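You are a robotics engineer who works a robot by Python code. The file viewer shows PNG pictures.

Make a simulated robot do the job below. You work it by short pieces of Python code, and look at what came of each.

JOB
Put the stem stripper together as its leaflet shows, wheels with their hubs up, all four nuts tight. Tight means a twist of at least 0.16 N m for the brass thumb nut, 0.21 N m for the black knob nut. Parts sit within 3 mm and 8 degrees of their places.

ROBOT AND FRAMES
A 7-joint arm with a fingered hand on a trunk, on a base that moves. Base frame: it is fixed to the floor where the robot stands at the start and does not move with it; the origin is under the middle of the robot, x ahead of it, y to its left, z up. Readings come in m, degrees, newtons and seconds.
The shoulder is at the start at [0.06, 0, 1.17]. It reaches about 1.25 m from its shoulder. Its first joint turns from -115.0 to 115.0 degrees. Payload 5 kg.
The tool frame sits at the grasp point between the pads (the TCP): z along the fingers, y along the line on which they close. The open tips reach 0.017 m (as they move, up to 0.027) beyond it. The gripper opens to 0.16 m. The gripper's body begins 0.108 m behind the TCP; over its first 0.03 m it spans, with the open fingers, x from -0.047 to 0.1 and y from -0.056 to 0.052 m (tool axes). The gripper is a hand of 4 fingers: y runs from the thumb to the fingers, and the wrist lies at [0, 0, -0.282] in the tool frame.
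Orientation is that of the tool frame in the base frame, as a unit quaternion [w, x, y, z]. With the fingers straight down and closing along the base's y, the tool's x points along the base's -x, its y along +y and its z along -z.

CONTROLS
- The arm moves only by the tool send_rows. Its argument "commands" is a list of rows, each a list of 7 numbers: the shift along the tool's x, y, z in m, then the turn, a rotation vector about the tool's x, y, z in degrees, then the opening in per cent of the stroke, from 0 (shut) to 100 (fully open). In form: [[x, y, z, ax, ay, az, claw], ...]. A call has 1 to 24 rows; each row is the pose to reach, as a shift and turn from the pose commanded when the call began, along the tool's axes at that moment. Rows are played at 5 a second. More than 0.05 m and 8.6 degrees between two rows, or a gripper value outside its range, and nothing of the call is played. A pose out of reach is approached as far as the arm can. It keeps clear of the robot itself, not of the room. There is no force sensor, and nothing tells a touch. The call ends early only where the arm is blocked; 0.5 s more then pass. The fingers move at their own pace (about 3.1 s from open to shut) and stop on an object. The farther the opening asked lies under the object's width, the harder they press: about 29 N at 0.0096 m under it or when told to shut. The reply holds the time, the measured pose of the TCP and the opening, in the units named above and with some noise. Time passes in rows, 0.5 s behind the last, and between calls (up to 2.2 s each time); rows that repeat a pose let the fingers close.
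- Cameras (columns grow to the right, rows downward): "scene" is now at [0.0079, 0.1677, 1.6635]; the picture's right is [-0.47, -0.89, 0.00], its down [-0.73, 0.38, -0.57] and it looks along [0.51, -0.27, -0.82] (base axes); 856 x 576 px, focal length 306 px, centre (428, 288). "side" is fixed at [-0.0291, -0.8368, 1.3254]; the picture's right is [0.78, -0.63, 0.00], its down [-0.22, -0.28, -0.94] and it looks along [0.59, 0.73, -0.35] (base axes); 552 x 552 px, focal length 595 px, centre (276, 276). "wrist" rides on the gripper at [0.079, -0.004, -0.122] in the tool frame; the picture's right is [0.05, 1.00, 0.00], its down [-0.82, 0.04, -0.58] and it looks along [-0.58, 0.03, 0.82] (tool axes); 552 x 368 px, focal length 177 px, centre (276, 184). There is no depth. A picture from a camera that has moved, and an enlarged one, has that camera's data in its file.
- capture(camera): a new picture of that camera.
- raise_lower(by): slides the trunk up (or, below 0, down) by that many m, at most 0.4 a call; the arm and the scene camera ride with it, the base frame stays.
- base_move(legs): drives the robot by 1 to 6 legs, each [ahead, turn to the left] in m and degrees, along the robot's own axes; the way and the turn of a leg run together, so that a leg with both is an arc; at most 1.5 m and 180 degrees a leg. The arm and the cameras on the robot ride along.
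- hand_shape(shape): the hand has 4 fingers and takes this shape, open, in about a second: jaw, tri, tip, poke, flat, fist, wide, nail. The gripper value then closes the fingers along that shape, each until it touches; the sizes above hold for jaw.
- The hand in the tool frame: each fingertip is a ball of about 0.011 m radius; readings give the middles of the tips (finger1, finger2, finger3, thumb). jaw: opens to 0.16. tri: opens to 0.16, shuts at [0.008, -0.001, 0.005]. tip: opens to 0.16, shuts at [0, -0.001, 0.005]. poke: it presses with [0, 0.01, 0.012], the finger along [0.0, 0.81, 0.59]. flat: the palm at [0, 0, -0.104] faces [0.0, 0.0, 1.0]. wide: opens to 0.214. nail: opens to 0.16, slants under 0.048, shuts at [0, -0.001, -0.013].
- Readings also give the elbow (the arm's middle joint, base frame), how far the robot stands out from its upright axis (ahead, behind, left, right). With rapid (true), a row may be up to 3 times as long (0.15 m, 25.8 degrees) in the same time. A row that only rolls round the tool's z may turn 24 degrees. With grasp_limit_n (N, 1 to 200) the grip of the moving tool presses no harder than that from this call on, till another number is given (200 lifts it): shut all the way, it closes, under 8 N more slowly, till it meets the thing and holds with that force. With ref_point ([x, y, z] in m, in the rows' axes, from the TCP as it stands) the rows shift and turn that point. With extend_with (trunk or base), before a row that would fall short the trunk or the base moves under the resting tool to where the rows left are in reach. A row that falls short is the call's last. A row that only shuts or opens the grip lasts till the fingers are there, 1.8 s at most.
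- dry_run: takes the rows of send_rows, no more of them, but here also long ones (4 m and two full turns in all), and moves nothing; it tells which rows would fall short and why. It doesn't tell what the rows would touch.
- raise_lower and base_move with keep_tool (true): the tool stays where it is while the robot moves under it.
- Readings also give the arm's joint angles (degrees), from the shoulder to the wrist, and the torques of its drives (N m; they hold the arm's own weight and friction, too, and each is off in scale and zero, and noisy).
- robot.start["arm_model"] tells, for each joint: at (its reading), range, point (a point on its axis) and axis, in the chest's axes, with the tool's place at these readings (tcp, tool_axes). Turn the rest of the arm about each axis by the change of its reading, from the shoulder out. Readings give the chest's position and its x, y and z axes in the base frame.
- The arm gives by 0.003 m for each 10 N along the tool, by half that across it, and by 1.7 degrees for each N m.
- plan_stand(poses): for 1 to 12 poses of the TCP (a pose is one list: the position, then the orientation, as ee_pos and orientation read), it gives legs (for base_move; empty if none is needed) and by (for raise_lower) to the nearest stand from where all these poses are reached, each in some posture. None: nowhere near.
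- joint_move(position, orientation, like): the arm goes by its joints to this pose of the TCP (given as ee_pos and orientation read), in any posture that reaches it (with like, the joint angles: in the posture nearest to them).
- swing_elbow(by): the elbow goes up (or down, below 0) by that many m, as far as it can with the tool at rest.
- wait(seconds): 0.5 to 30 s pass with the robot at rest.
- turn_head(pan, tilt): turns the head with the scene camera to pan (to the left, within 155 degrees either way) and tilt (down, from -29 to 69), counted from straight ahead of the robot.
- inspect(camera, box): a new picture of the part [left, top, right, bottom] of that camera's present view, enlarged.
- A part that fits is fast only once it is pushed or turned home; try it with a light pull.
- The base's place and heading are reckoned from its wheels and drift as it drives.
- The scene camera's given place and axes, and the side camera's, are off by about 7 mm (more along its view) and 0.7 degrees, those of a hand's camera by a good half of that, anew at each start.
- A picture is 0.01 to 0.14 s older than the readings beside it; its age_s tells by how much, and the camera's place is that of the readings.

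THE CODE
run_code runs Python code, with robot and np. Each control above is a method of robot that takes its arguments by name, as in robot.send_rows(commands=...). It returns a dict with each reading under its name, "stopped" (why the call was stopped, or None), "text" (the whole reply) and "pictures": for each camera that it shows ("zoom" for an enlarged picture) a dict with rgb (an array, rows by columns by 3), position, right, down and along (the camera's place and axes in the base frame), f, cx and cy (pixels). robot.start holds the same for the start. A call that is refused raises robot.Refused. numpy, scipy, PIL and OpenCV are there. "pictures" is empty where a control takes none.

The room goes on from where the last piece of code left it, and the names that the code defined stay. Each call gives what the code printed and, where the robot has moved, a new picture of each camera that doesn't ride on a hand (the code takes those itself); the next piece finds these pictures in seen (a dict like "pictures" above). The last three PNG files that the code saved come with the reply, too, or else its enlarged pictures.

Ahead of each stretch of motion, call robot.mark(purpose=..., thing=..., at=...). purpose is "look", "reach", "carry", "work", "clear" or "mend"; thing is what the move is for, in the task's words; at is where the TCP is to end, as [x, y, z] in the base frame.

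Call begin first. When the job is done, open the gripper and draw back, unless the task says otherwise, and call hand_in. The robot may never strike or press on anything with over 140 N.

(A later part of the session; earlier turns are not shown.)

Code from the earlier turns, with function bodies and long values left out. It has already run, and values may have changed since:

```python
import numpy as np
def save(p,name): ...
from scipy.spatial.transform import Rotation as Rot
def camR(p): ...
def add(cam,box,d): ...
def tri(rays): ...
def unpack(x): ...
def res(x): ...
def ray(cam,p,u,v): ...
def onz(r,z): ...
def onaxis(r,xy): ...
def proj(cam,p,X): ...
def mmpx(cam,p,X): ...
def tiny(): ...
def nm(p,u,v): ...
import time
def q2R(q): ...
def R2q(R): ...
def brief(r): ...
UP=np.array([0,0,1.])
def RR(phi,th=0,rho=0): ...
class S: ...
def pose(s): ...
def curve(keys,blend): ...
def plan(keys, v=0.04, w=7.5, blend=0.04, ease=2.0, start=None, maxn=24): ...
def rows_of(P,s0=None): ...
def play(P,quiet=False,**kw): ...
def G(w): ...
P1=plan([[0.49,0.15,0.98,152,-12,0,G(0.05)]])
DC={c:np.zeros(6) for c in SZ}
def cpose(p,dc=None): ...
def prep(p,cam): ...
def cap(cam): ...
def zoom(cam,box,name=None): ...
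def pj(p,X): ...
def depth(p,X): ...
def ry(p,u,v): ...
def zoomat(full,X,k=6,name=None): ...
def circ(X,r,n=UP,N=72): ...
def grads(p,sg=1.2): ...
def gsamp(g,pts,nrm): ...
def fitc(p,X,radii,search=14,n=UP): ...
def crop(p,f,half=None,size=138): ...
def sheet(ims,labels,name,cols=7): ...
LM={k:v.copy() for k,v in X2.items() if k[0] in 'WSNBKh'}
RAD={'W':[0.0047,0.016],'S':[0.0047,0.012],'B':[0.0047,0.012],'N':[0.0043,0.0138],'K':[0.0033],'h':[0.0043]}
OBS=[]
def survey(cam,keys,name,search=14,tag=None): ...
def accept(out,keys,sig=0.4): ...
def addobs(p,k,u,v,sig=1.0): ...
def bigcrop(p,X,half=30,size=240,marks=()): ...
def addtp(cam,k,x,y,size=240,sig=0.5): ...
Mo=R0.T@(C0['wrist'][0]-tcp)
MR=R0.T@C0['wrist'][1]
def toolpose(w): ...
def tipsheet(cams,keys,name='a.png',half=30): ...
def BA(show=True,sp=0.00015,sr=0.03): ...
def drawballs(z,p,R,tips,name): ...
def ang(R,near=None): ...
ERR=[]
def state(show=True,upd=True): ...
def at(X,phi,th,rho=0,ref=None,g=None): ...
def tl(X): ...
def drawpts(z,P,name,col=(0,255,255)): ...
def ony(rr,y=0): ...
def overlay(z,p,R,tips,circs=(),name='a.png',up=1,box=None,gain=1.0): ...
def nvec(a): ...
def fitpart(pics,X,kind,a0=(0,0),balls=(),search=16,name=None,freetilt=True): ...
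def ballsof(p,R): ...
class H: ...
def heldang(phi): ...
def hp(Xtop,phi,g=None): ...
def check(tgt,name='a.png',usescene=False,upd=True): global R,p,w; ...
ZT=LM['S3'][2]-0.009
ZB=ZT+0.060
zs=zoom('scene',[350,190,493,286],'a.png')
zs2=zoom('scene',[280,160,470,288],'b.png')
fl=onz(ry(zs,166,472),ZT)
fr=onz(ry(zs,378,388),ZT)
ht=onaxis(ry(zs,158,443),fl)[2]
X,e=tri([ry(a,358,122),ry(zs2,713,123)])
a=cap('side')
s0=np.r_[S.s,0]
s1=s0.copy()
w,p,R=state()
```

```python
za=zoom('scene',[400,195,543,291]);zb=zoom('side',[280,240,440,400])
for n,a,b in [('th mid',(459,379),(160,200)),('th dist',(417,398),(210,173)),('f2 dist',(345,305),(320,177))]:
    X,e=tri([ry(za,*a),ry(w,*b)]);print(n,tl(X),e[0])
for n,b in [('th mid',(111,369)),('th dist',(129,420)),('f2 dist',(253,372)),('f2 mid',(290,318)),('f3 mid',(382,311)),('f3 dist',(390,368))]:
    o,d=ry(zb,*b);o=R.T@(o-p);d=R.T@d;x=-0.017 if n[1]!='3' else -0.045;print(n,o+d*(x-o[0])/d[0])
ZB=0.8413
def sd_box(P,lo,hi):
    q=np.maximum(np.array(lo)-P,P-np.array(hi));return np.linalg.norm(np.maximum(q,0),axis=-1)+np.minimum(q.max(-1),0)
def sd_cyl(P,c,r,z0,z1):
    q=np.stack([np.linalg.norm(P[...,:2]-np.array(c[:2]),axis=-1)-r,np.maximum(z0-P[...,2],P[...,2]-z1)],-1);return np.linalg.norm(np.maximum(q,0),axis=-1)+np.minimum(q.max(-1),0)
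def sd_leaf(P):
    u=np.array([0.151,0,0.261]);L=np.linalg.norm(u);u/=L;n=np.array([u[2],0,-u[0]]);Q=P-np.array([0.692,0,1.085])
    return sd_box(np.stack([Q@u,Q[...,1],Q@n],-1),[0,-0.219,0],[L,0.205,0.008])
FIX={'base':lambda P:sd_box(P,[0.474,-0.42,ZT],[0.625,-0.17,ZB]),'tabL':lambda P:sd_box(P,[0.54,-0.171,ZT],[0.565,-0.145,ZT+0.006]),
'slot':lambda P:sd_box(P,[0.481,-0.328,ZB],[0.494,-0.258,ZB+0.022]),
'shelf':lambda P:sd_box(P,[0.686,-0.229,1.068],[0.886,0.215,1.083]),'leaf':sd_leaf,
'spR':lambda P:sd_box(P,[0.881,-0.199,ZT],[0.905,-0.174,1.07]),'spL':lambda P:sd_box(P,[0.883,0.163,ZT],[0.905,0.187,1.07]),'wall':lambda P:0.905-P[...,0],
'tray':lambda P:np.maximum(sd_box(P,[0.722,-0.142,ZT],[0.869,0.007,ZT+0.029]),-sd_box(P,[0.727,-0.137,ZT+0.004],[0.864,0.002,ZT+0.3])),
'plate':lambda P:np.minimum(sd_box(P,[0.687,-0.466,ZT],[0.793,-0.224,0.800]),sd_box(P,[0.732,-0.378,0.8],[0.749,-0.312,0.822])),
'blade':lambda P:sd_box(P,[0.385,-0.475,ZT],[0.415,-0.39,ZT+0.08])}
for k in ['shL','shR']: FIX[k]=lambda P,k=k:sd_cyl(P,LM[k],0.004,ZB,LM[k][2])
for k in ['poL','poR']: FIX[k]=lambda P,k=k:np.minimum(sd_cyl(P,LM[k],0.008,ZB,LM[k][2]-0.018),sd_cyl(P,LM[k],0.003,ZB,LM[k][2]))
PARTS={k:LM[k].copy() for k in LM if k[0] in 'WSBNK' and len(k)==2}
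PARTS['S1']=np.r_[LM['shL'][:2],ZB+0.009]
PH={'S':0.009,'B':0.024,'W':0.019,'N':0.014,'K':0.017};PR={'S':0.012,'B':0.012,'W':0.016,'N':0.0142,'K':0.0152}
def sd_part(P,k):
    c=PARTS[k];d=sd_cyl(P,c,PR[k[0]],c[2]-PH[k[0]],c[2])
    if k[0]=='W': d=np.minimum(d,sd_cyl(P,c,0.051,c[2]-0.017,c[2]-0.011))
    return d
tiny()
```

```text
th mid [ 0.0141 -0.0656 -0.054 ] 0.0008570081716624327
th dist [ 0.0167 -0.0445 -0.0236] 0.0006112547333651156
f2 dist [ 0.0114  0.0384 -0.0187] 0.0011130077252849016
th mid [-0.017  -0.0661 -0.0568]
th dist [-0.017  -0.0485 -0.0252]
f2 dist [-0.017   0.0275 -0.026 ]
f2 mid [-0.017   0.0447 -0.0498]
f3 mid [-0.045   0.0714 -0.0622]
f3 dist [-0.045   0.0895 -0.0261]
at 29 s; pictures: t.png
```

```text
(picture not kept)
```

```python
def chain(pts,rad,n=4):
    out=[]
    for i in range(len(pts)-1):
        for t in np.linspace(0,1,n,endpoint=False): out.append(np.r_[np.array(pts[i])*(1-t)+np.array(pts[i+1])*t,rad[i]*(1-t)+rad[i+1]*t])
    out.append(np.r_[pts[-1],rad[-1]]);return out
def knuck(c,r,hl): # a cylinder along x as small spheres
    return [np.r_[np.array(c)+[sx*(hl-0.004),(r-0.004)*np.cos(a),(r-0.004)*np.sin(a)],0.004] for sx in(-1,0,1) for a in np.arange(8)*np.pi/4]
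def hand(wd=0.034,shape='nail',idle='spread'):
    h=wd/2;Gp={}
    if shape=='nail':
        T=[(0,-0.040,-0.105),(0,-0.064-0.45*h,-0.056),(0,-0.040-h,-0.024),(0,-0.0128-h,-0.014)];Fg=[(0,0.038,-0.11),(0,0.056+0.45*h,-0.055),(0,0.034+h,-0.022),(0,0.010+h,-0.0125)]
    else:
        T=[(0,-0.040,-0.105),(0,-0.053-0.5*h,-0.053),(0,-0.028-0.9*h,-0.022),(0,-0.0128-h,0.004)];Fg=[(0,0.038,-0.11),(0,0.043+0.5*h,-0.055),(0,0.024+0.9*h,-0.018),(0,0.010+h,0.0064)]
    Gp['thumb']=chain(T,[0.015,0.015,0.013,0.0125])+knuck(T[1],0.015,0.018)+knuck(T[2],0.012,0.017)
    Gp['f2']=chain(Fg,[0.013,0.013,0.0115,0.0108])+knuck(Fg[1],0.013,0.015)+knuck(Fg[2],0.011,0.0145)
    for nme,x in(('f1',0.03),('f3',-0.03)):
        I=[(x,q[1],q[2]) for q in Fg] if shape=='jaw' else [(x,0.038,-0.11),(x,0.073,-0.069),(x,0.102,-0.037),(x,0.125,-0.014)] if idle=='spread' else [(x,0.038,-0.11),(x,0.069,-0.064),(x,0.088,-0.028),(x,0.100,0.001)]
        Gp[nme]=chain(I,[0.013,0.013,0.0115,0.011])+knuck(I[1],0.013,0.015)+knuck(I[2],0.011,0.0145)
    Gp['palm']=[np.r_[x,y,z,0.016] for x in np.linspace(-0.032,0.034,6) for y in np.linspace(-0.04,0.037,6) for z in(-0.121,-0.138,-0.155)]+[np.r_[-0.054,y,z,0.009] for y in(-0.008,0.008) for z in(-0.132,-0.15)]
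    Gp['cam']=[np.r_[x,0,-0.137,0.008] for x in(0.055,0.065,0.075)]+[np.r_[0.092,y,-0.138,0.016] for y in(-0.005,0.005)]
    Gp['wrist']=[np.r_[0,0,-0.18,0.04],np.r_[0,0,-0.205,0.034],np.r_[0,0,-0.235,0.044],np.r_[0,0,-0.282,0.054]]
    return np.vstack([np.array(v) for v in Gp.values()]),np.concatenate([[k]*len(v) for k,v in Gp.items()])
SH=np.array([0.06,0,1.17])
def elbow(W):
    d=W-SH;L=np.linalg.norm(d);u=d/L;a=(0.501**2-0.462**2+L*L)/(2*L);v=UP-u*u[2];v/=np.linalg.norm(v);return SH+u*a+v*np.sqrt(max(0.501**2-a*a,0))
def clear(s,HM,skip=(),table=True,extra=None):
    p,R=pose(s);A,lab=HM;P=p+A[:,:3]@R.T;rr=A[:,3];W=p-0.282*R[:,2];E=elbow(W)
    P=np.vstack([P,[W+(E-W)*t for t in np.linspace(0.1,0.8,8)]]);rr=np.r_[rr,0.05+0.03*np.linspace(0.1,0.8,8)];lab=np.r_[lab,['fore']*8]
    out=[]
    for k,f in FIX.items():
        if k not in skip: d=f(P)-rr;i=d.argmin();out.append((d[i],k,lab[i]))
    for k in PARTS:
        if k not in skip: d=sd_part(P,k)-rr;i=d.argmin();out.append((d[i],k,lab[i]))
    if table:
        m=(lab!='thumb')&(lab!='f2');d=(sd_box(P,[0.353,-0.49,ZT-0.03],[0.892,0.214,ZT])-rr)[m];i=d.argmin();out.append((d[i]+0.003,'table',lab[m][i]))
    out.sort();return out
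BP=np.array([0,-0.0012,-0.0132]);HB={'S':0.011,'B':0.016,'W':0.0205,'N':0.012,'K':0.013}
def pickpose(k,phi,th,rho=0,hb=None,ref=None):
    X=np.r_[PARTS[k][:2],ZT+(HB[k[0]] if hb is None else hb)];return np.r_[X-RR(phi,th,rho)@(BP if ref is None else ref),phi,th,rho]
def search(k,ths=range(-25,26,5),rhos=(0,-4),skip=(),step=15,need=0.003):
    HM=hand(2*PR[k[0]]+0.010)
    for th in ths:
        for rho in rhos:
            good=[]
            for phi in range(0,360,step):
                c=clear(pickpose(k,phi,th,rho),HM,skip=(k,)+tuple(skip))[0]
                if c[0]>need: good.append('%d(%.0f %s)'%(phi,c[0]*1000,c[1]))
            if good: print(k,'th',th,'rho',rho,' '.join(good))
t0=time.time();search('B1');search('B2',skip=['B1','S4','S3']);print(time.time()-t0);tiny()
```

```text
4.870956897735596
at 29 s; pictures: t.png
```

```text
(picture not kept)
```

```python
def best(k,skip=(),shape='nail',ths=range(-30,31,5),rhos=(0,-5,-10,5,10),hb=None,extra=0.008,n=14,step=10,phis=None):
    HM=hand(2*PR[k[0]]+extra,shape);out=[]
    for th in ths:
        for rho in rhos:
            for phi in (range(0,360,step) if phis is None else phis):
                c=clear(pickpose(k,phi,th,rho,hb,None if shape=='nail' else np.array([0,-0.0012,0.0052])),HM,skip=(k,)+tuple(skip));out.append((c[0][0],phi,th,rho,c[:3]))
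    out.sort(key=lambda o:-o[0]);seenp=[]
    for o in out:
        if any(abs((o[1]-a+180)%360-180)<25 and abs(o[2]-b)<12 for a,b in seenp): continue
        seenp.append(o[1:3]);print(k,shape,o[1:4],[(round(c[0]*1000,1),c[1],str(c[2])) for c in o[4]])
        if len(seenp)>=n:break
    return out
o=best('B1',n=6,hb=0.02);o=best('B1',shape='tip',n=6,hb=0.02);o=best('B2',n=6,hb=0.02);o=best('B2',shape='tip',n=6,hb=0.02);tiny()
```

```text
B1 nail (50, -10, -10) [(np.float64(3.8), 'base', 'thumb'), (np.float64(3.9), 'plate', 'f2'), (np.float64(5.6), 'shelf', 'wrist')]
B1 nail (20, -10, -10) [(np.float64(-1.1), 'plate', 'f2'), (np.float64(-0.0), 'shelf', 'wrist'), (np.float64(5.3), 'S4', 'thumb')]
B1 nail (0, -25, -10) [(np.float64(-2.0), 'plate', 'f2'), (np.float64(-1.6), 'base', 'f3'), (np.float64(6.8), 'poL', 'wrist')]
B1 nail (160, 30, 0) [(np.float64(-2.3), 'table', 'f1'), (np.float64(-2.3), 'plate', 'thumb'), (np.float64(-0.5), 'poL', 'wrist')]
B1 nail (160, 15, 0) [(np.float64(-2.4), 'plate', 'thumb'), (np.float64(-0.8), 'tray', 'f2'), (np.float64(5.0), 'table', 'f1')]
B1 nail (120, -30, 0) [(np.float64(-3.0), 'tray', 'f3'), (np.float64(-2.6), 'base', 'thumb'), (np.float64(-2.3), 'table', 'f3')]
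B1 tip (120, -30, -5) [(np.float64(6.9), 'base', 'thumb'), (np.float64(8.8), 'B2', 'f2'), (np.float64(10.9), 'tray', 'f3')]
B1 tip (50, -10, -10) [(np.float64(3.1), 'base', 'thumb'), (np.float64(6.1), 'plate', 'f2'), (np.float64(9.9), 'shelf', 'wrist')]
B1 tip (90, -25, 5) [(np.float64(2.6), 'base', 'thumb'), (np.float64(5.5), 'plate', 'f3'), (np.float64(6.7), 'table', 'f3')]
B1 tip (220, 10, 10) [(np.float64(2.3), 'plate', 'thumb'), (np.float64(3.8), 'table', 'f1'), (np.float64(7.1), 'base', 'f1')]
B1 tip (150, 15, -5) [(np.float64(1.1), 'plate', 'thumb'), (np.float64(1.4), 'tray', 'f1'), (np.float64(4.5), 'base', 'thumb')]
B1 tip (160, 30, 5) [(np.float64(-0.2), 'plate', 'thumb'), (np.float64(3.2), 'base', 'thumb'), (np.float64(4.0), 'table', 'f1')]
B2 nail (50, -30, -10) [(np.float64(-0.6), 'tray', 'thumb'), (np.float64(-0.3), 'plate', 'f2'), (np.float64(8.2), 'B1', 'thumb')]
B2 nail (240, 25, 0) [(np.float64(-2.7), 'plate', 'thumb'), (np.float64(-0.2), 'shelf', 'fore'), (np.float64(0.0), 'table', 'f1')]
B2 nail (270, 30, -10) [(np.float64(-3.2), 'base', 'f1'), (np.float64(-1.9), 'S5', 'thumb'), (np.float64(2.9), 'B1', 'f2')]
B2 nail (100, -25, -5) [(np.float64(-6.2), 'spR', 'f3'), (np.float64(-5.2), 'B1', 'thumb'), (np.float64(1.4), 'plate', 'thumb')]
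B2 nail (130, 30, -5) [(np.float64(-7.3), 'shelf', 'wrist'), (np.float64(-7.2), 'plate', 'thumb'), (np.float64(-1.1), 'tray', 'f2')]
B2 nail (320, -30, 0) [(np.float64(-7.4), 'shelf', 'wrist'), (np.float64(-6.5), 'tray', 'thumb'), (np.float64(-5.6), 'plate', 'f2')]
B2 tip (70, -25, 0) [(np.float64(6.9), 'B1', 'thumb'), (np.float64(7.5), 'plate', 'f2'), (np.float64(9.2), 'spR', 'f1')]
B2 tip (100, -20, -10) [(np.float64(4.5), 'spR', 'f3'), (np.float64(6.8), 'plate', 'thumb'), (np.float64(7.3), 'shelf', 'fore')]
B2 tip (240, 30, 5) [(np.float64(1.6), 'base', 'f1'), (np.float64(2.6), 'plate', 'thumb'), (np.float64(3.4), 'B1', 'f2')]
B2 tip (270, 30, -10) [(np.float64(-0.0), 'base', 'f1'), (np.float64(8.4), 'S5', 'thumb'), (np.float64(10.5), 'plate', 'thumb')]
B2 tip (300, 30, 5) [(np.float64(-0.3), 'base', 'f3'), (np.float64(0.5), 'plate', 'f1'), (np.float64(4.0), 'table', 'f1')]
B2 tip (40, -25, -10) [(np.float64(-1.0), 'shelf', 'wrist'), (np.float64(-0.8), 'plate', 'f2'), (np.float64(8.8), 'tray', 'thumb')]
at 29 s; pictures: t.png
```

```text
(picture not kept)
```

```python
from scipy.optimize import minimize
def refine(k,x0,shape='nail',skip=(),hb=None,extra=0.008,lim=(30,10),pen=0.0):
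    HM=hand(2*PR[k[0]]+extra,shape);ref=None if shape=='nail' else np.array([0,-0.0012,0.0052])
    def f(x):
        c=clear(pickpose(k,*x,hb,ref),HM,skip=(k,)+tuple(skip));m=min(o[0]-(0.006 if o[2] in('wrist',) else 0.015 if o[2]=='fore' else 0) for o in c)
        return -min(m,0.012)*1000+max(abs(x[1])-lim[0],0)+max(abs(x[2])-lim[1],0)+pen*(abs(x[1])+2*abs(x[2]))
    s=minimize(f,x0,method='Nelder-Mead',options=dict(initial_simplex=np.array(x0)+np.vstack([np.zeros(3),np.diag([6,3,2.])]),xatol=0.3,fatol=0.05))
    c=clear(pickpose(k,*s.x,hb,ref),HM,skip=(k,)+tuple(skip));print(k,shape,np.round(s.x,1),[(round(float(o[0])*1000,1),o[1],str(o[2])) for o in c[:4]]);return s.x
def depthscan(sh,th,rho,shape,hb,wd=0.034,skip=(),phis=range(0,360,15),zb=None):
    HM=hand(wd,shape);HM2=hand(wd,shape,'relaxed');ref=BP if shape=='nail' else np.array([0,-0.0012,0.0052]);out=[]
    for phi in phis:
        z=0.14
        while z>-0.001:
            s=np.r_[np.r_[LM[sh][:2],(ZB if zb is None else zb)+z+hb]-RR(phi,th,rho)@ref,phi,th,rho]
            if min(clear(s,M,skip=skip)[0][0] for M in(HM,HM2))<0.004: break
            z-=0.005
        out.append('%d:%d'%(phi,round((z+0.005)*1000)))
    print(sh,th,rho,shape,' '.join(out))
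for hb in(0.02,0.022):
    refine('B1',[50,-10,-10],hb=hb);refine('B1',[50,-10,-10],'tip',hb=hb);refine('B1',[120,-28,-5],'tip',hb=hb);refine('B1',[220,10,8],'tip',hb=hb);refine('B1',[160,15,-3],hb=hb);refine('B1',[120,-25,-5],hb=hb)
depthscan('shR',-12,-9,'nail',0.021);depthscan('shR',-28,-5,'tip',0.02);tiny()
```

```text
B1 nail [ 49.5 -11.5 -10. ] [(3.6, 'plate', 'f2'), (3.7, 'base', 'thumb'), (10.2, 'shelf', 'wrist'), (10.6, 'S4', 'thumb')]
B1 tip [ 47.1 -10.7 -10. ] [(5.0, 'base', 'thumb'), (5.1, 'plate', 'f2'), (12.4, 'shelf', 'wrist'), (18.6, 'leaf', 'wrist')]
B1 tip [119.4 -30.   -4.4] [(7.4, 'base', 'thumb'), (8.4, 'B2', 'f2'), (11.4, 'S5', 'f3'), (11.4, 'tray', 'f3')]
B1 tip [224.5   9.4  10. ] [(3.4, 'plate', 'thumb'), (3.4, 'base', 'f1'), (4.2, 'table', 'f1'), (9.5, 'shelf', 'wrist')]
B1 nail [159.1  21.1   1.6] [(-1.5, 'plate', 'thumb'), (-1.5, 'tray', 'f2'), (-1.4, 'table', 'f1'), (6.2, 'base', 'thumb')]
B1 nail [112.3 -29.1  -1.1] [(-7.1, 'base', 'thumb'), (-6.9, 'S5', 'f3'), (-1.5, 'B2', 'f2'), (0.3, 'table', 'f3')]
B1 nail [ 48.1 -12.1  -9.6] [(4.6, 'plate', 'f2'), (4.9, 'base', 'thumb'), (10.9, 'shelf', 'wrist'), (11.5, 'S4', 'thumb')]
B1 tip [ 46.1 -11.  -10. ] [(5.6, 'plate', 'f2'), (5.9, 'base', 'thumb'), (13.5, 'shelf', 'wrist'), (19.5, 'leaf', 'wrist')]
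B1 tip [116.1 -29.9  -3.2] [(8.8, 'base', 'thumb'), (8.8, 'B2', 'f2'), (10.0, 'S5', 'f3'), (17.4, 'tray', 'f3')]
B1 tip [224.2   9.9  10. ] [(4.4, 'plate', 'thumb'), (4.7, 'base', 'f1'), (6.0, 'table', 'f1'), (11.1, 'shelf', 'wrist')]
B1 nail [159.4  24.4   1.6] [(-0.8, 'plate', 'thumb'), (-0.8, 'tray', 'f2'), (-0.8, 'table', 'f1'), (4.5, 'base', 'thumb')]
B1 nail [114.1 -30.   -1.4] [(-5.4, 'base', 'thumb'), (-4.3, 'S5', 'f3'), (0.3, 'B2', 'f2'), (2.3, 'table', 'f3')]
shR -12 -9 nail 0:140 15:140 30:120 45:110 60:85 75:65 90:65 105:70 120:75 135:75 150:105 165:145 180:145 195:145 210:90 225:75 240:50 255:30 270:25 285:30 300:40 315:40 330:100 345:125
shR -28 -5 tip 0:105 15:100 30:110 45:100 60:85 75:65 90:65 105:65 120:70 135:100 150:130 165:135 180:115 195:145 210:75 225:75 240:60 255:35 270:35 285:35 300:35 315:70 330:90 345:95
at 29 s; pictures: t.png
```

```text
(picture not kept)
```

```python
from scipy.interpolate import CubicSpline
def RRb(Sv):
    a,t,r=np.radians(Sv[:,3:6]).T;xh=np.c_[np.cos(a),np.sin(a),0*a];z=-UP*np.cos(t)[:,None]-xh*np.sin(t)[:,None];x=xh*np.cos(t)[:,None]-UP*np.sin(t)[:,None];y=np.cross(z,x)
    return np.stack([x,y*np.cos(r)[:,None]+z*np.sin(r)[:,None],-y*np.sin(r)[:,None]+z*np.cos(r)[:,None]],-1)
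def spheres(Sv,A):
    Rm=RRb(Sv);P=Sv[:,None,:3]+np.einsum('bij,nj->bni',Rm,A[:,:3]);W=Sv[:,:3]-0.282*Rm[:,:,2];E=np.array([elbow(x) for x in W]);t=np.linspace(0.1,0.8,8)
    return np.concatenate([P,W[:,None]+(E-W)[:,None]*t[None,:,None]],1),np.r_[A[:,3],0.05+0.03*t]
def sdf(P,skip=()):
    d=sd_box(P,[0.353,-0.49,ZT-0.03],[0.892,0.214,ZT]) if 'table' not in skip else np.full(P.shape[:-1],1.)
    for k,f in FIX.items():
        if k not in skip: d=np.minimum(d,f(P))
    for k in PARTS:
        if k not in skip:
            m=(np.abs(P-PARTS[k])<0.13).all(-1)
            if m.any(): d[m]=np.minimum(d[m],sd_part(P[m],k))
    return d
def optpath(keys,HM,skip=(),N=14,margin=0.02,iters=80,wc=4000.):
    keys=np.array(keys,float)[:,:6];U=np.array([1,1,1,0.003,0.004,0.004]);A,lab=HM
    cs=np.r_[0,np.cumsum(np.linalg.norm(np.diff(keys*U,axis=0),axis=1))];t=np.linspace(0,cs[-1],N);Q0=np.array([np.interp(t,cs,keys[:,j]) for j in range(6)]).T*U
    M=3*(N-1)+1;B=CubicSpline(np.arange(N),np.eye(N),bc_type='natural')(np.linspace(0,N-1,M))
    ex=np.r_[np.where(lab=='wrist',0.008,0),np.full(8,0.015)]
    # each sphere's margin shrinks toward what it has at the two ends
    Pe,rr=spheres(keys[[0,-1]],A);de=sdf(Pe,skip)-rr;s=np.linspace(0,1,M)[:,None]*cs[-1]
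    mg=np.minimum(margin+ex,np.minimum(de[0]+0.25*s,de[1]+0.25*(cs[-1]-s)))
    def f(x):
        Q=np.vstack([Q0[0],x.reshape(-1,6),Q0[-1]]);D=(B@Q)/U;P,_=spheres(D,A);v=np.maximum(mg-(sdf(P,skip)-rr),0);c=wc*(v**2).sum()/M;g=np.zeros((M,6));m=v>0
        if m.any():
            Pm=P[m];d0=sdf(Pm,skip);gr=np.stack([(sdf(Pm+1e-4*e,skip)-d0)/1e-4 for e in np.eye(3)],-1);Fv=np.zeros_like(P);Fv[m]=-2*wc/M*v[m][:,None]*gr
            for j in range(6):
                D2=D.copy();D2[:,j]+=1e-4/U[j];g[:,j]=(Fv*(spheres(D2,A)[0]-P)).sum((1,2))/1e-4
        G_=B.T@g;d1=np.diff(Q,axis=0);d2=np.diff(Q,2,axis=0);k1=N;k2=N*3.
        c+=k1*(d1**2).sum()+k2*(d2**2).sum();G_[1:]+=2*k1*d1;G_[:-1]-=2*k1*d1;G_[2:]+=2*k2*d2;G_[1:-1]-=4*k2*d2;G_[:-2]+=2*k2*d2
        return c,G_[1:-1].ravel()
    s=minimize(f,Q0[1:-1].ravel(),jac=True,method='L-BFGS-B',options=dict(maxiter=iters))
    Q=np.vstack([Q0[0],s.x.reshape(-1,6),Q0[-1]]);return (B@Q)/U
def report(P,HM,skip=(),every=1):
    for s in P[::every]:
        c=clear(s[:6],HM,skip=skip)[:2];print(np.round(s[:3],3),np.round(s[3:],0),[(round(float(o[0])*1000),o[1],str(o[2])) for o in c])
def worst(P,HM,skip=()):
    P=np.array(P);Q=np.vstack([np.linspace(P[i],P[i+1],4)[:-1] for i in range(len(P)-1)]+[P[-1:]]);W={}
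    for i,s in enumerate(Q):
        for d,k,l in clear(s[:6],HM,skip=skip)[:4]:
            if d<W.get(k,(9,))[0]: W[k]=(d,str(l),round(i/3,1))
    print('rows',len(P),'worst',[(k,round(float(v[0])*1000),v[1],v[2]) for k,v in sorted(W.items(),key=lambda kv:kv[1][0])[:5]])
def both(wd,shape='nail'):
    a,b=hand(wd,shape),hand(wd,shape,'relaxed');m=(b[1]=='f1')|(b[1]=='f3');return np.vstack([a[0],b[0][m]]),np.r_[a[1],b[1][m]]
def withg(Q,g): return np.c_[Q,np.broadcast_to(g,len(Q))]
goal=pickpose('B1',48.5,-12,-9.7,hb=0.0205);pre=goal+[0,0,0.03,0,0,0]
HM=both(0.033)
top=S.s.copy();top[2]=0.985
Q=optpath([top,[0.575,-0.26,1.03,80,-10,0],[0.63,-0.24,0.98,60,-12,-9],[0.65,-0.21,0.88,50,-12,-9],pre],HM,margin=0.016)
P=plan(withg(np.vstack([top,Q[1:]]),G(0.033)),start=np.r_[S.s,G(0.033)],blend=0.02,v=0.032)
report(P,HM);worst(P,HM);tiny()
```

```text
[ 0.553 -0.257  0.891] [ 90. -10.   2.  21.] [(11, 'shL', 'thumb'), (18, 'poL', 'cam')]
[ 0.553 -0.257  0.914] [ 90. -10.   2.  21.] [(11, 'shL', 'thumb'), (42, 'poL', 'cam')]
[ 0.553 -0.257  0.945] [ 90. -10.   2.  21.] [(11, 'shL', 'thumb'), (53, 'poL', 'thumb')]
[ 0.553 -0.257  0.976] [ 90. -10.   2.  21.] [(17, 'shL', 'thumb'), (46, 'shelf', 'f1')]
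[ 0.577 -0.258  0.987] [ 85. -12.   0.  21.] [(16, 'shL', 'thumb'), (23, 'shelf', 'f1')]
[ 0.608 -0.257  0.986] [ 79. -14.  -3.  21.] [(16, 'shelf', 'f1'), (19, 'shL', 'thumb')]
[ 0.636 -0.251  0.975] [ 74. -16.  -7.  21.] [(15, 'shL', 'thumb'), (17, 'shelf', 'f1')]
[ 0.653 -0.246  0.95 ] [ 71. -18. -11.  21.] [(15, 'shL', 'thumb'), (16, 'poL', 'thumb')]
[ 0.663 -0.237  0.922] [ 68. -19. -14.  21.] [(15, 'shelf', 'palm'), (15, 'poL', 'thumb')]
[ 0.672 -0.222  0.896] [ 64. -18. -16.  21.] [(13, 'shL', 'palm'), (13, 'shelf', 'cam')]
[ 0.685 -0.204  0.874] [ 58. -17. -16.  21.] [(17, 'poL', 'palm'), (18, 'shelf', 'palm')]
[ 0.696 -0.189  0.85 ] [ 52. -15. -13.  21.] [(14, 'base', 'thumb'), (21, 'poL', 'palm')]
[ 0.696 -0.189  0.828] [ 49. -13. -11.  21.] [(12, 'base', 'thumb'), (14, 'shelf', 'wrist')]
[ 0.695 -0.191  0.82 ] [ 49. -12. -10.  21.] [(11, 'base', 'thumb'), (11, 'shelf', 'wrist')]
rows 14 worst [('base', 11, 'thumb', 13.0), ('shL', 11, 'thumb', 2.3), ('shelf', 11, 'wrist', 13.0), ('poL', 14, 'thumb', 7.7), ('B1', 15, 'thumb', 13.0)]
at 29 s; pictures: t.png
```

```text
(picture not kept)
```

```python
robot.mark(purpose='reach',thing='blue spacer',at=[float(x) for x in goal[:3]])
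S.ep=np.zeros(3);S.eR=np.eye(3)
P=plan(withg(np.vstack([top,Q[1:]]),G(0.033)),start=np.r_[S.s,G(0.033)],blend=0.015,v=0.024,w=6)
P=np.vstack([np.r_[S.s,G(0.033)],P]);print(len(P),robot.dry_run(commands=rows_of(P))['text'])
r=play(P)
```

```text
19 every row is in reach
fingertips at the last pose, as now bent (base frame): [[0.79, -0.241, 0.844], [0.701, -0.199, 0.834], [0.753, -0.287, 0.833], [0.678, -0.178, 0.831]]
t 34.0 stopped None pos [0.6957, -0.1908, 0.8191] q [0.034, 0.907, 0.4, 0.13] w 0.0325
 tips [[0.0303, 0.1235, -0.0127], [-0.0002, 0.0274, -0.0109], [-0.0301, 0.1238, -0.0145], [0.0004, -0.029, -0.0144]]
 j [13.8, 44.3, -7.4, 113.0, 54.1, 15.1, -27.7] tq [-0.69, -45.18, 0.67, -10.67, 0.31, -0.25, -0.46] chest 1.1703 elbow [0.426, -0.0953, 1.4978]
 err mm [ 0.3529 -0.2478 -1.0065] deg [-0.005  -0.0554  0.1164]
at 34 s; pictures: scene, side
```

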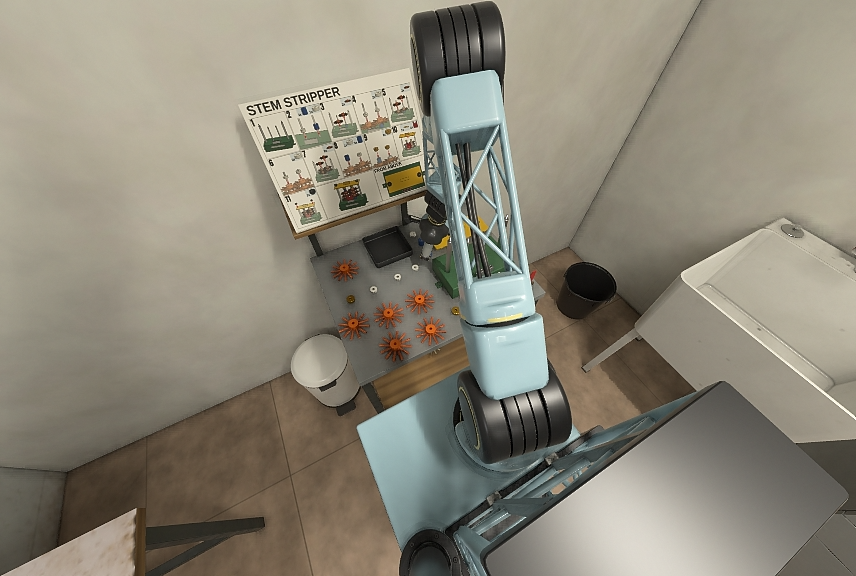

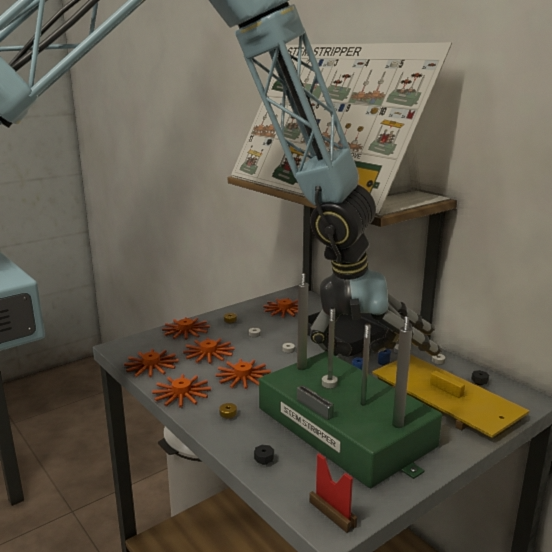

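```python
w,p,R=state();save(w,'b.png')
oc=survey('wrist',['B1','B2','S4','S3','S5','hL'],'a.png',20)
for k in oc: print(k,oc[k][1]['d'],round(oc[k][1]['q'],2),np.round((onz(ry(oc[k][0],*oc[k][1]['uv']),LM[k][2])-LM[k])*1000,2))
zoom('side',[300,150,540,390],'c.png')
```

```text
tool [ 0.6946 -0.1889  0.82  ] [ 48.45 -11.98  -9.83] err mm [-0.7   1.62 -0.13] deg [-0.1  -0.08 -0.08]
B1 [-11.1786  -2.7351] 0.89 [-0.99  1.67  0.  ]
B2 [-10.4339  -2.6278] 0.82 [-1.07  1.51  0.  ]
S4 [-12.027   -4.1711] 0.97 [-0.75  1.55  0.  ]
S3 [-13.7945  -6.4287] 0.96 [-0.51  1.31  0.  ]
S5 [-8.5088 -3.1982] 0.84 [-0.92  1.33  0.  ]
hL [-9.3603 -1.4208] 0.67 [-1.17  1.56  0.  ]
at 34 s; pictures: b.png, a.png, c.png
```

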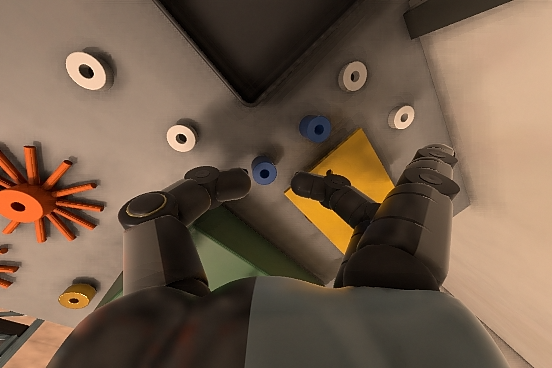

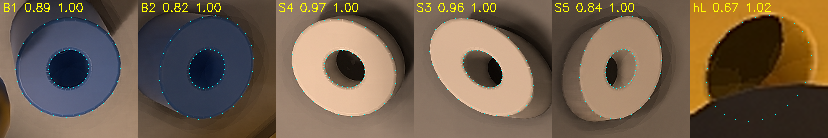

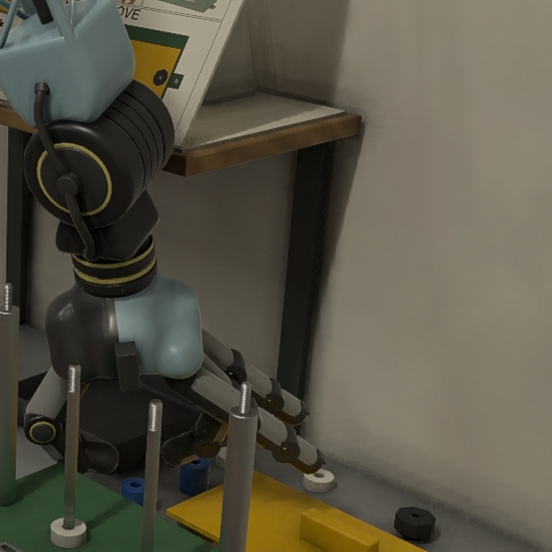

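```python
accept(oc,['B1','B2','S4','S3','S5'],0.5)
CM=[np.array([0.6266,0.1242,1.1459,180.,0,0]),P1[-1,:6]]+[e[0] for e in ERR]
def campose_cmd(s): p,R=pose(s);return p+R@Mo,R@MR
for o in OBS:
    if o['cam']=='wrist':
        s=min(CM,key=lambda s:np.linalg.norm(campose_cmd(s)[0]-o['o0']));d=np.linalg.norm(campose_cmd(s)[0]-o['o0']);assert d<0.004
        o['o0'],o['R0']=campose_cmd(s)
def prep(p,cam):
    p=dict(p);p['cam']=cam;p['R0']=camR(p);p['o0']=np.array(p['position'],float)
    if cam=='wrist': p['Rr'],p['or']=p['R0'],p['o0'];p['o0'],p['R0']=campose_cmd(S.s)
    return p
def state(show=True):
    w=cap('wrist');Rm=w['Rr']@MR.T;pm=w['or']-Rm@Mo;p,R=pose(S.s)
    if show: print('cmd',S.s,'read-cmd mm',np.round((pm-p)*1000,1),'deg',np.round(np.degrees(Rot.from_matrix(Rm@R.T).as_rotvec()),2))
    return w,p,R
S.ep=np.zeros(3);S.eR=np.eye(3)
BA(2,sp=0.0003,sr=0.06);tiny()
```

```text
cost 48.12283305314455 316
scene [ 0.59 -3.98  0.01  0.12 -0.26  0.27] +- [0.99 0.86 0.8  0.05 0.07 0.07]
side [ 1.93 -5.12 -3.64  0.09  0.18  0.07] +- [1.11 0.73 0.94 0.02 0.06 0.03]
wrist [  3.13   1.69 -16.01  -0.36   0.11   0.5 ] +- [0.35 0.36 0.58 0.05 0.05 0.07]
B1 [ 0.6908 -0.1899  0.8064] [0.38 0.41 0.72]
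B2 [ 0.7566 -0.1935  0.8064] [0.43 0.46 0.73]
K2 [ 0.832  -0.35    0.7995] [0.58 0.61 0.74]
N1 [0.6351 0.1393 0.7964] [0.38 0.36 0.73]
N2 [ 0.4276 -0.1527  0.7965] [0.3  0.32 0.73]
S1 [0.4307 0.1648 0.7915] [0.3  0.34 0.73]
S2 [0.6382 0.0553 0.7914] [0.34 0.34 0.73]
S3 [ 0.6484 -0.0418  0.7914] [0.32 0.34 0.73]
S6 [ 0.8407 -0.255   0.7914] [0.55 0.56 0.73]
W1 [0.5382 0.1637 0.8015] [0.34 0.33 0.73]
W2 [0.5211 0.0487 0.8015] [0.28 0.3  0.73]
W3 [ 0.5208 -0.0655  0.8015] [0.27 0.3  0.73]
W4 [0.4102 0.0746 0.8015] [0.27 0.32 0.73]
W5 [ 0.4045 -0.0459  0.8015] [0.26 0.31 0.72]
W6 [0.7701 0.1148 0.8015] [0.47 0.43 0.73]
hR [ 0.7396 -0.4474  0.8002] [0.59 0.61 0.74]
K1 [ 0.4021 -0.2795  0.7996] [0.39 0.39 0.74]
S4 [ 0.657  -0.1164  0.7914] [0.34 0.36 0.73]
hL [ 0.7409 -0.2416  0.8002] [0.46 0.47 0.75]
S5 [ 0.8148 -0.1836  0.7914] [0.49 0.51 0.74]
poL [ 0.5517 -0.1903  1.0084] [0.32 0.32 0.62]
shL [ 0.5512 -0.2572  0.9723] [0.37 0.36 0.64]
shR [ 0.5508 -0.3291  0.9723] [0.42 0.42 0.65]
poR [ 0.5504 -0.396   1.0083] [0.49 0.47 0.63]
views [[-0.03 -0.01 -0.    0.   -0.   -0.  ]
 [-0.15  0.6   0.07 -0.12 -0.08 -0.25]
 [ 0.02 -0.22  0.21 -0.03 -0.03 -0.12]
 [ 0.35  0.04 -0.01  0.01 -0.    0.08]
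 [-1.05 -0.06 -0.13  0.11  0.16  0.29]
 [ 0.48 -0.23 -0.12  0.02  0.    0.03]]
at 34 s; pictures: t.png
```

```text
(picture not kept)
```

```python
CE=[(CM[0],np.zeros(3),np.array([0,-0.11,0])),(CM[1],np.array([-0.4165,-0.9733,0.3193])/1000,np.array([-0.3328,-0.1916,0.1105]))]+ERR
for o in OBS:
    if o['cam']=='wrist': o['ce']=min(CE,key=lambda e:np.linalg.norm(campose_cmd(e[0])[0]-o['o0']))
def setblend(ap,ar):
    for o in OBS:
        if o['cam']=='wrist':
            s,ep,er=o['ce'];p,R=pose(s);p=p+ap*ep;R=Rot.from_rotvec(np.radians(er)*ar).as_matrix()@R;o['o0'],o['R0']=p+R@Mo,R@MR
import io,contextlib
for ap,ar in[(0,0),(0,1),(0.5,0.5),(0.5,1),(1,1)]:
    setblend(ap,ar);b=io.StringIO()
    with contextlib.redirect_stdout(b): BA(1,sp=0.0003,sr=0.06)
    print(ap,ar,b.getvalue().split('\n')[0],np.round(DC['wrist']*([1000]*3+[57.3]*3),2),LM['shL'],LM['S3'][2])
tiny()
```

```text
0 0 cost 48.122833053143424 316 [  3.13   1.69 -16.01  -0.36   0.11   0.5 ] [ 0.5512 -0.2572  0.9723] 0.7914017073911821
0 1 cost 28.25165234910871 316 [  3.08   1.89 -16.03  -0.26   0.15   0.56] [ 0.5512 -0.2573  0.9724] 0.7913365198921686
0.5 0.5 cost 30.801723141522764 316 [  3.73   1.56 -15.86  -0.31   0.14   0.5 ] [ 0.5513 -0.257   0.9722] 0.7911036013935016
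0.5 1 cost 25.4244047519734 316 [  3.73   1.65 -15.88  -0.27   0.15   0.54] [ 0.5513 -0.2571  0.9722] 0.7910744710259076
1 1 cost 26.01453547660831 316 [  4.42   1.37 -15.71  -0.28   0.15   0.53] [ 0.5514 -0.2568  0.972 ] 0.7907878506141126
at 34 s; pictures: t.png
```

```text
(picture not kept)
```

```python
setblend(0.5,1);BA(0,sp=0.0003,sr=0.06)
def prep(p,cam):
    p=dict(p);p['cam']=cam;p['R0']=camR(p);p['o0']=np.array(p['position'],float)
    if cam=='wrist':
        Rm=p['R0']@MR.T;pm=p['o0']-Rm@Mo;p['pm']=pm;p['tp']=(pm+S.s[:3])/2;p['tR']=Rm;p['o0']=p['tp']+Rm@Mo
    return p
def state(show=True):
    w=cap('wrist');p,R=w['tp'],w['tR'];S.ep=p-S.s[:3];S.eR=R@RR(*S.s[3:6]).T
    if show: print('cmd',S.s,'read-cmd mm',np.round((w['pm']-S.s[:3])*1000,1),'deg',np.round(np.degrees(Rot.from_matrix(S.eR).as_rotvec()),2))
    return w,p,R
ZT=LM['S3'][2]-0.009
for k in PARTS:
    if k!='S1': PARTS[k]=LM[k].copy()
def locate(k,name='t.png',search=25):
    z=zoomat(cap('wrist'),PARTS[k]);f=fitc(z,PARTS[k],RAD[k[0]],search);X=onz(ry(z,*f['uv']),PARTS[k][2])
    print(k,X,'moved mm',np.round((X-PARTS[k])*1000,1),'q %.2f'%f['q'],'scale',f['s']);sheet([crop(z,f,size=200)],[k],name);return X
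w,p,R=state();X=locate('B1')
g=at([X[0],X[1],ZT+0.0205],48.5,-12,-9.7,ref=BP)
P=plan([g],v=0.008);c=g.copy();c[6]=0
r=play(np.vstack([P,c,c]),grasp_limit_n=8)
```

```text
cmd [  0.6953  -0.1906   0.8201  48.5    -12.      -9.7   ] read-cmd mm [-0.7  1.6 -0.1] deg [-0.1  -0.08 -0.08]
B1 [ 0.6905 -0.1893  0.8061] moved mm [-0.5  0.3  0. ] q 0.89 scale [0.9773 0.9979]
t 37.1 stopped None pos [0.6963, -0.1908, 0.7897] q [0.037, 0.907, 0.4, 0.129] w 0.0182
 tips [[0.0305, 0.109, -0.002], [0.0001, 0.0185, -0.0117], [-0.0305, 0.1133, -0.005], [0.0, -0.0229, -0.0136]]
 j [17.1, 47.1, -3.2, 112.6, 55.6, 11.2, -30.5] tq [-1.98, -44.59, 2.86, -8.58, 0.3, 0.19, -0.37] chest 1.1703 elbow [0.4349, -0.1187, 1.4812]
 err mm [ 1.0976 -0.4444 -0.4106] deg [-0.4579 -0.1686 -0.0099]
at 37 s; pictures: scene, side, t.png
```

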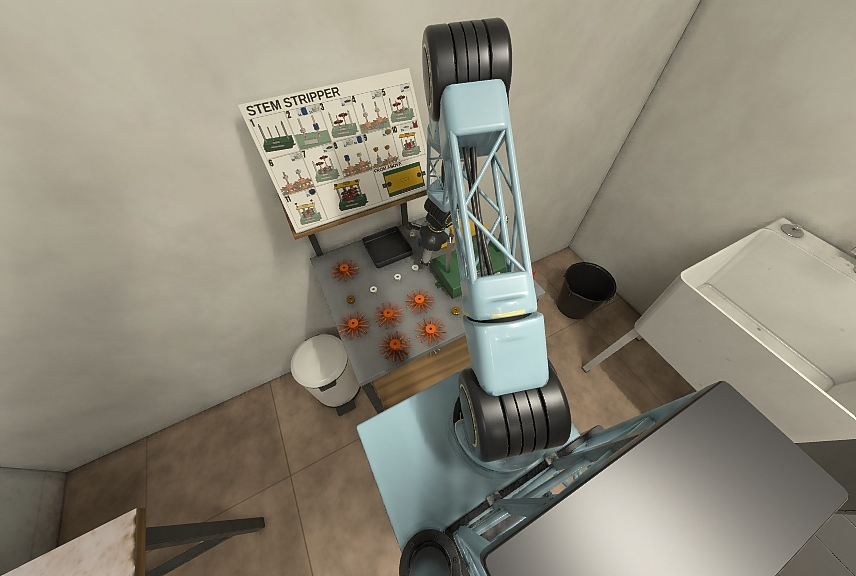

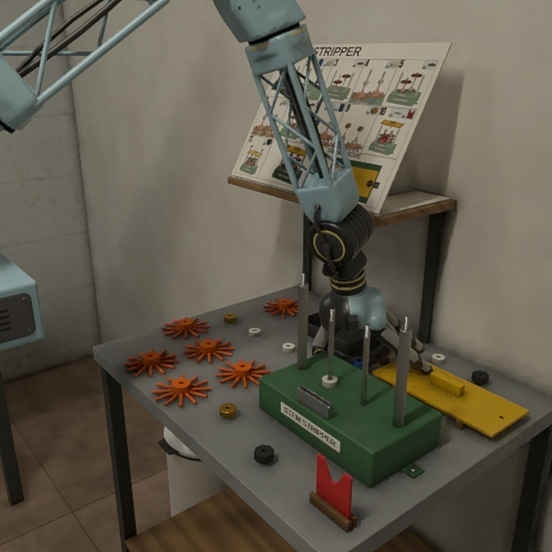

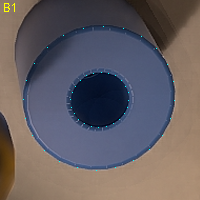

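```python
w,p,R=state();zoom('wrist',[215,135,337,216],'a.png');zoom('side',[325,310,417,402],'b.png')
```

```text
cmd [  0.6952  -0.1904   0.7901  48.5519 -12.0187  -9.5742] read-cmd mm [-0.5  0.8  1.9] deg [-0.55 -0.19 -0.19]
at 37 s; pictures: a.png, b.png
```

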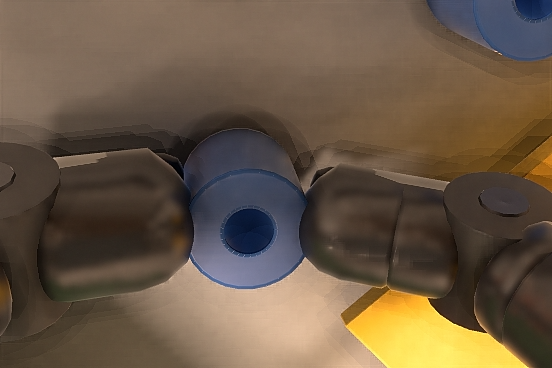

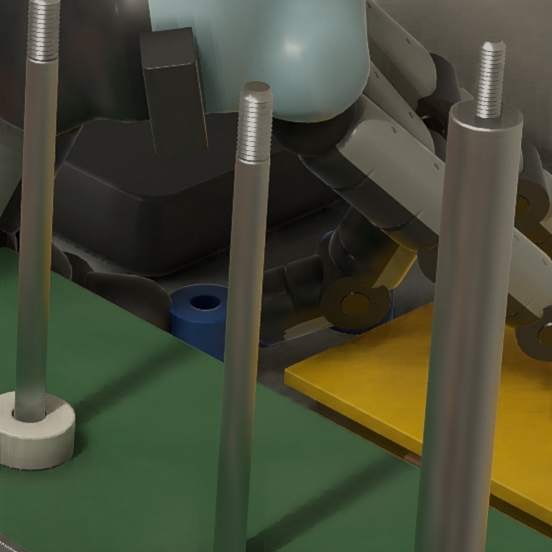

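```python
def grabbed(k,X=None):
    global p,R
    H.kind=k[0];H.name=k;Xc=PARTS[k] if X is None else X
    z=zoomat(cap('wrist'),Xc);F=fitpart([z],Xc,k[0],balls=ballsof(p,R),name='t.png');Xc=onz(ry(z,*F['uv'][0]),Xc[2])
    H.p=tl(Xc);H.n=R.T@F['n'];print('in hand',H.p,'tilt',np.round(np.degrees(F['a']),1),'sc',F['sc'][0],'inl %.2f'%F['inl']);PARTS.pop(k,None)
def held(HM):
    k=H.kind;A=[];rr=PR[k];h=PH[k]
    for t in np.arange(0.0035,h,0.005): A+=[np.r_[q,0.004] for q in circ(H.p-H.n*t,rr-0.004,H.n,10)]
    if k=='W':
        for r_ in(0.03,0.048): A+=[np.r_[q,0.003] for q in circ(H.p-H.n*0.014,r_,H.n,24)]
    return np.vstack([HM[0],A]),np.r_[HM[1],['part']*len(A)]
grabbed('B1',X)
HM=held(both(0.019));S.ep=np.zeros(3);S.eR=np.eye(3)
goal=hp(LM['shR']+[0,0,0.024+0.006],-90)[:6];print(goal)
up=S.s+[0,0,0.03,0,0,0];pre=goal+[0,0,0.015,0,0,0]
Q=optpath([up,[0.67,-0.22,0.90,45,-15,-14],[0.66,-0.27,0.98,20,-15,-12],[0.61,-0.32,1.04,-30,-12,-10],[0.56,-0.33,1.04,-80,-12,-10],pre],HM,margin=0.018,N=16)
P=plan(withg(np.vstack([Q,goal]),0),blend=0.01,v=0.028,w=7.5)
report(P,HM,every=2);worst(P,HM);print(robot.dry_run(commands=rows_of(P[:24]))['text'])
```

```text
in hand [ 0.0004 -0.0003 -0.0156] tilt [-1.7 -3.3] sc [ 0.0044 -0.0032] inl 0.94
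[  0.5488  -0.3316   0.9869 -90.     -10.8008  -6.4485]
[ 0.695 -0.19   0.797] [ 49. -12. -10.   0.] [(-5, 'plate', 'f3'), (4, 'base', 'thumb')]
[ 0.696 -0.202  0.843] [ 49. -15. -12.   0.] [(14, 'base', 'thumb'), (21, 'shelf', 'wrist')]
[ 0.676 -0.229  0.887] [ 48. -20. -17.   0.] [(10, 'shelf', 'cam'), (16, 'poL', 'palm')]
[ 0.658 -0.251  0.932] [ 39. -24. -20.   0.] [(15, 'shelf', 'cam'), (15, 'poL', 'thumb')]
[ 0.647 -0.262  0.958] [ 24. -24. -21.   0.] [(20, 'poL', 'palm'), (26, 'shelf', 'cam')]
[ 0.636 -0.27   0.976] [  9. -22. -21.   0.] [(31, 'leaf', 'cam'), (32, 'poL', 'palm')]
[ 0.624 -0.278  0.989] [ -6. -21. -20.   0.] [(17, 'poR', 'f3'), (32, 'leaf', 'cam')]
[ 0.612 -0.286  0.997] [-20. -19. -19.   0.] [(22, 'poR', 'f3'), (37, 'shelf', 'palm')]
[ 0.599 -0.295  1.001] [-35. -17. -17.   0.] [(19, 'poR', 'f1'), (36, 'shelf', 'palm')]
[ 0.586 -0.305  1.002] [-49. -15. -14.   0.] [(23, 'poR', 'f1'), (35, 'shR', 'part')]
[ 0.573 -0.314  1.003] [-64. -14. -12.   0.] [(24, 'shR', 'part'), (47, 'poR', 'f1')]
[ 0.559 -0.324  1.002] [-79. -12.  -9.   0.] [(18, 'shR', 'part'), (53, 'shL', 'part')]
[ 0.549 -0.332  0.994] [-90. -11.  -6.   0.] [(10, 'shR', 'part'), (47, 'poR', 'part')]
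rows 26 worst [('plate', -5, 'f3', 0.0), ('shR', 4, 'part', 25.0), ('base', 4, 'thumb', 0.0), ('table', 5, 'part', 0.0), ('shelf', 6, 'cam', 4.7)]
every row is in reach
fingertips at the last pose, as now bent (base frame): [[0.447, -0.363, 1.023], [0.536, -0.327, 1.016], [0.439, -0.304, 1.015], [0.577, -0.325, 1.012]]
at 37 s; pictures: scene, side, t.png
```

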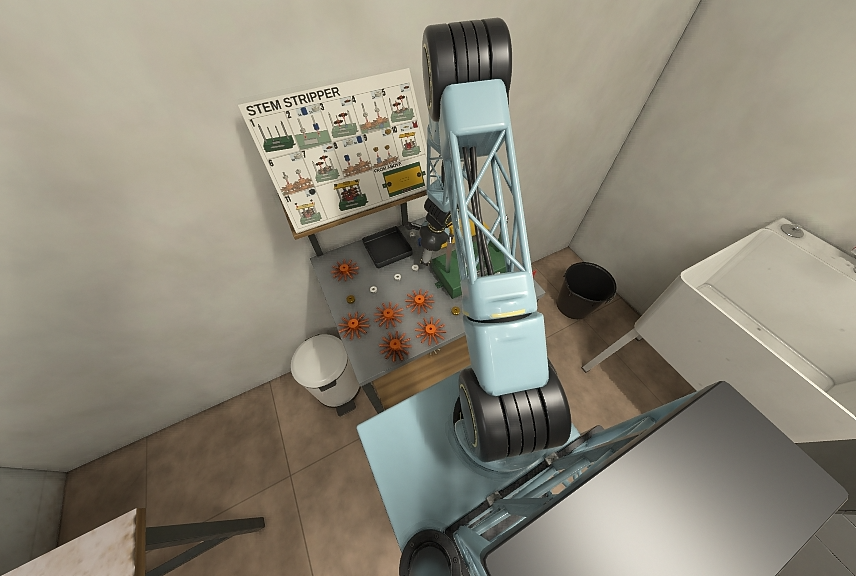

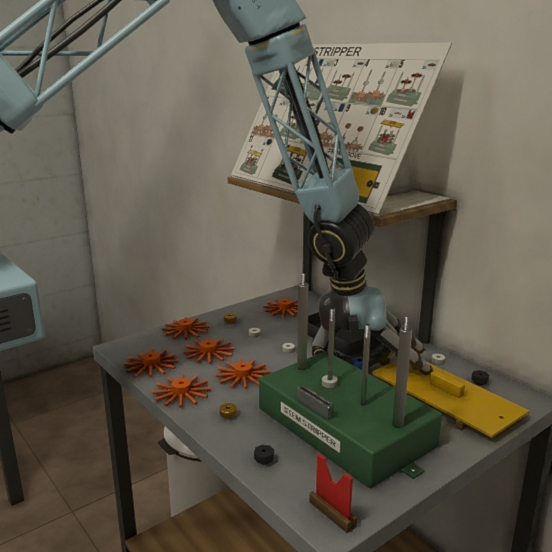

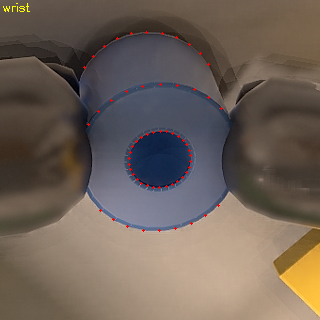

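```python
def plan(keys,v=0.04,w=8.3,blend=0.04,ease=2.0,start=None):
    P=curve([np.r_[S.s,S.g] if start is None else start]+list(keys),blend)
    Rm=Rot.from_matrix(RRb(P));da=np.degrees((Rm[:-1].inv()*Rm[1:]).magnitude())
    ds=np.maximum(np.linalg.norm(np.diff(P[:,:3],axis=0),axis=1)/v,da/w)+1e-9
    cs=np.r_[0,np.cumsum(ds)];L=cs[-1];n=max(1,int(np.ceil(L+min(ease,L))))
    t=np.linspace(0,n,2001);e=max(min(ease,n/2),1e-3);vel=np.minimum(1,np.minimum(t,n-t)/e);u=np.cumsum(vel);u=u/u[-1]*L
    ui=np.interp(np.arange(1,n+1),t,u);out=np.array([np.interp(ui,cs,P[:,j]) for j in range(7)]).T;out[-1]=P[-1];return out
goal=hp(LM['shR']+[0,0,0.024+0.008],-90)[:6];pre=goal+[0,0,0.012,0,0,0]
Q=optpath([up]+list(Q[3:-3:3])+[pre],HM,margin=0.02,N=16,wc=40000,iters=150)
P=plan(withg(np.vstack([Q,goal]),0),blend=0.01,v=0.03)
report(P,HM,every=2);worst(P[2:],HM);tiny()
```

```text
[ 0.695 -0.19   0.797] [ 49. -12. -10.   0.] [(-4, 'plate', 'f3'), (4, 'base', 'thumb')]
[ 0.704 -0.195  0.847] [ 55. -15. -15.   0.] [(18, 'base', 'thumb'), (22, 'shelf', 'wrist')]
[ 0.685 -0.216  0.895] [ 65. -17. -23.   0.] [(17, 'shelf', 'palm'), (18, 'poL', 'palm')]
[ 0.67  -0.244  0.938] [ 56. -19. -26.   0.] [(20, 'poL', 'thumb'), (20, 'shelf', 'f1')]
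[ 0.661 -0.259  0.959] [ 40. -19. -26.   0.] [(20, 'poL', 'thumb'), (21, 'shelf', 'cam')]
[ 0.649 -0.267  0.972] [ 23. -19. -24.   0.] [(22, 'leaf', 'cam'), (25, 'shelf', 'cam')]
[ 0.636 -0.274  0.984] [  7. -18. -22.   0.] [(20, 'leaf', 'cam'), (34, 'shelf', 'cam')]
[ 0.622 -0.281  0.993] [-10. -17. -20.   0.] [(21, 'poR', 'f3'), (28, 'leaf', 'cam')]
[ 0.608 -0.289  1.002] [-27. -16. -17.   0.] [(30, 'poR', 'f3'), (34, 'shelf', 'palm')]
[ 0.592 -0.3    1.007] [-43. -15. -14.   0.] [(21, 'poR', 'f1'), (31, 'shelf', 'thumb')]
[ 0.577 -0.311  1.01 ] [-60. -13. -12.   0.] [(33, 'shR', 'part'), (41, 'poR', 'f1')]
[ 0.562 -0.322  1.008] [-76. -12.  -9.   0.] [(24, 'shR', 'part'), (54, 'shL', 'part')]
[ 0.549 -0.332  0.996] [-90. -11.  -6.   0.] [(12, 'shR', 'part'), (47, 'poR', 'part')]
rows 24 worst [('shR', 5, 'part', 23.0), ('shelf', 16, 'palm', 1.7), ('shL', 16, 'palm', 2.7), ('poL', 18, 'palm', 2.0), ('base', 18, 'thumb', 0.0)]
at 37 s; pictures: t.png
```

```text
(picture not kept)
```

```python
robot.mark(purpose='carry',thing='blue spacer',at=[0.549,-0.331,0.872])
print(robot.dry_run(commands=rows_of(P))['text'][:40]);r=play(P)
```

```text
Traceback (most recent call last):
  File "code66", line 3, in <module>
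    print(robot.dry_run(commands=rows_of(P))['text'][:40]);r=play(P)
          ~~~~~~~~~~~~~^^^^^^^^^^^^^^^^^^^^^
Refused: the rows must be a list of 1 to 24 entries
at 37 s; pictures: none, as the robot has not moved
```

```python
X,n=check(LM['shR'])
```

```text
cmd [  0.6952  -0.1904   0.7901  48.5519 -12.0187  -9.5742] read-cmd mm [-0.5  0.8  1.9] deg [-0.55 -0.19 -0.19]
top [ 0.6911 -0.1896  0.8072] miss [0.19 0.19] in tool [ 0.001  -0.0001 -0.0166] tilt [-1.9 -3.4] sc [0.0056 0.0161] inl 0.93
bottom - target mm [ 141.74  138.62 -188.92]
at 37 s; pictures: a.png
```

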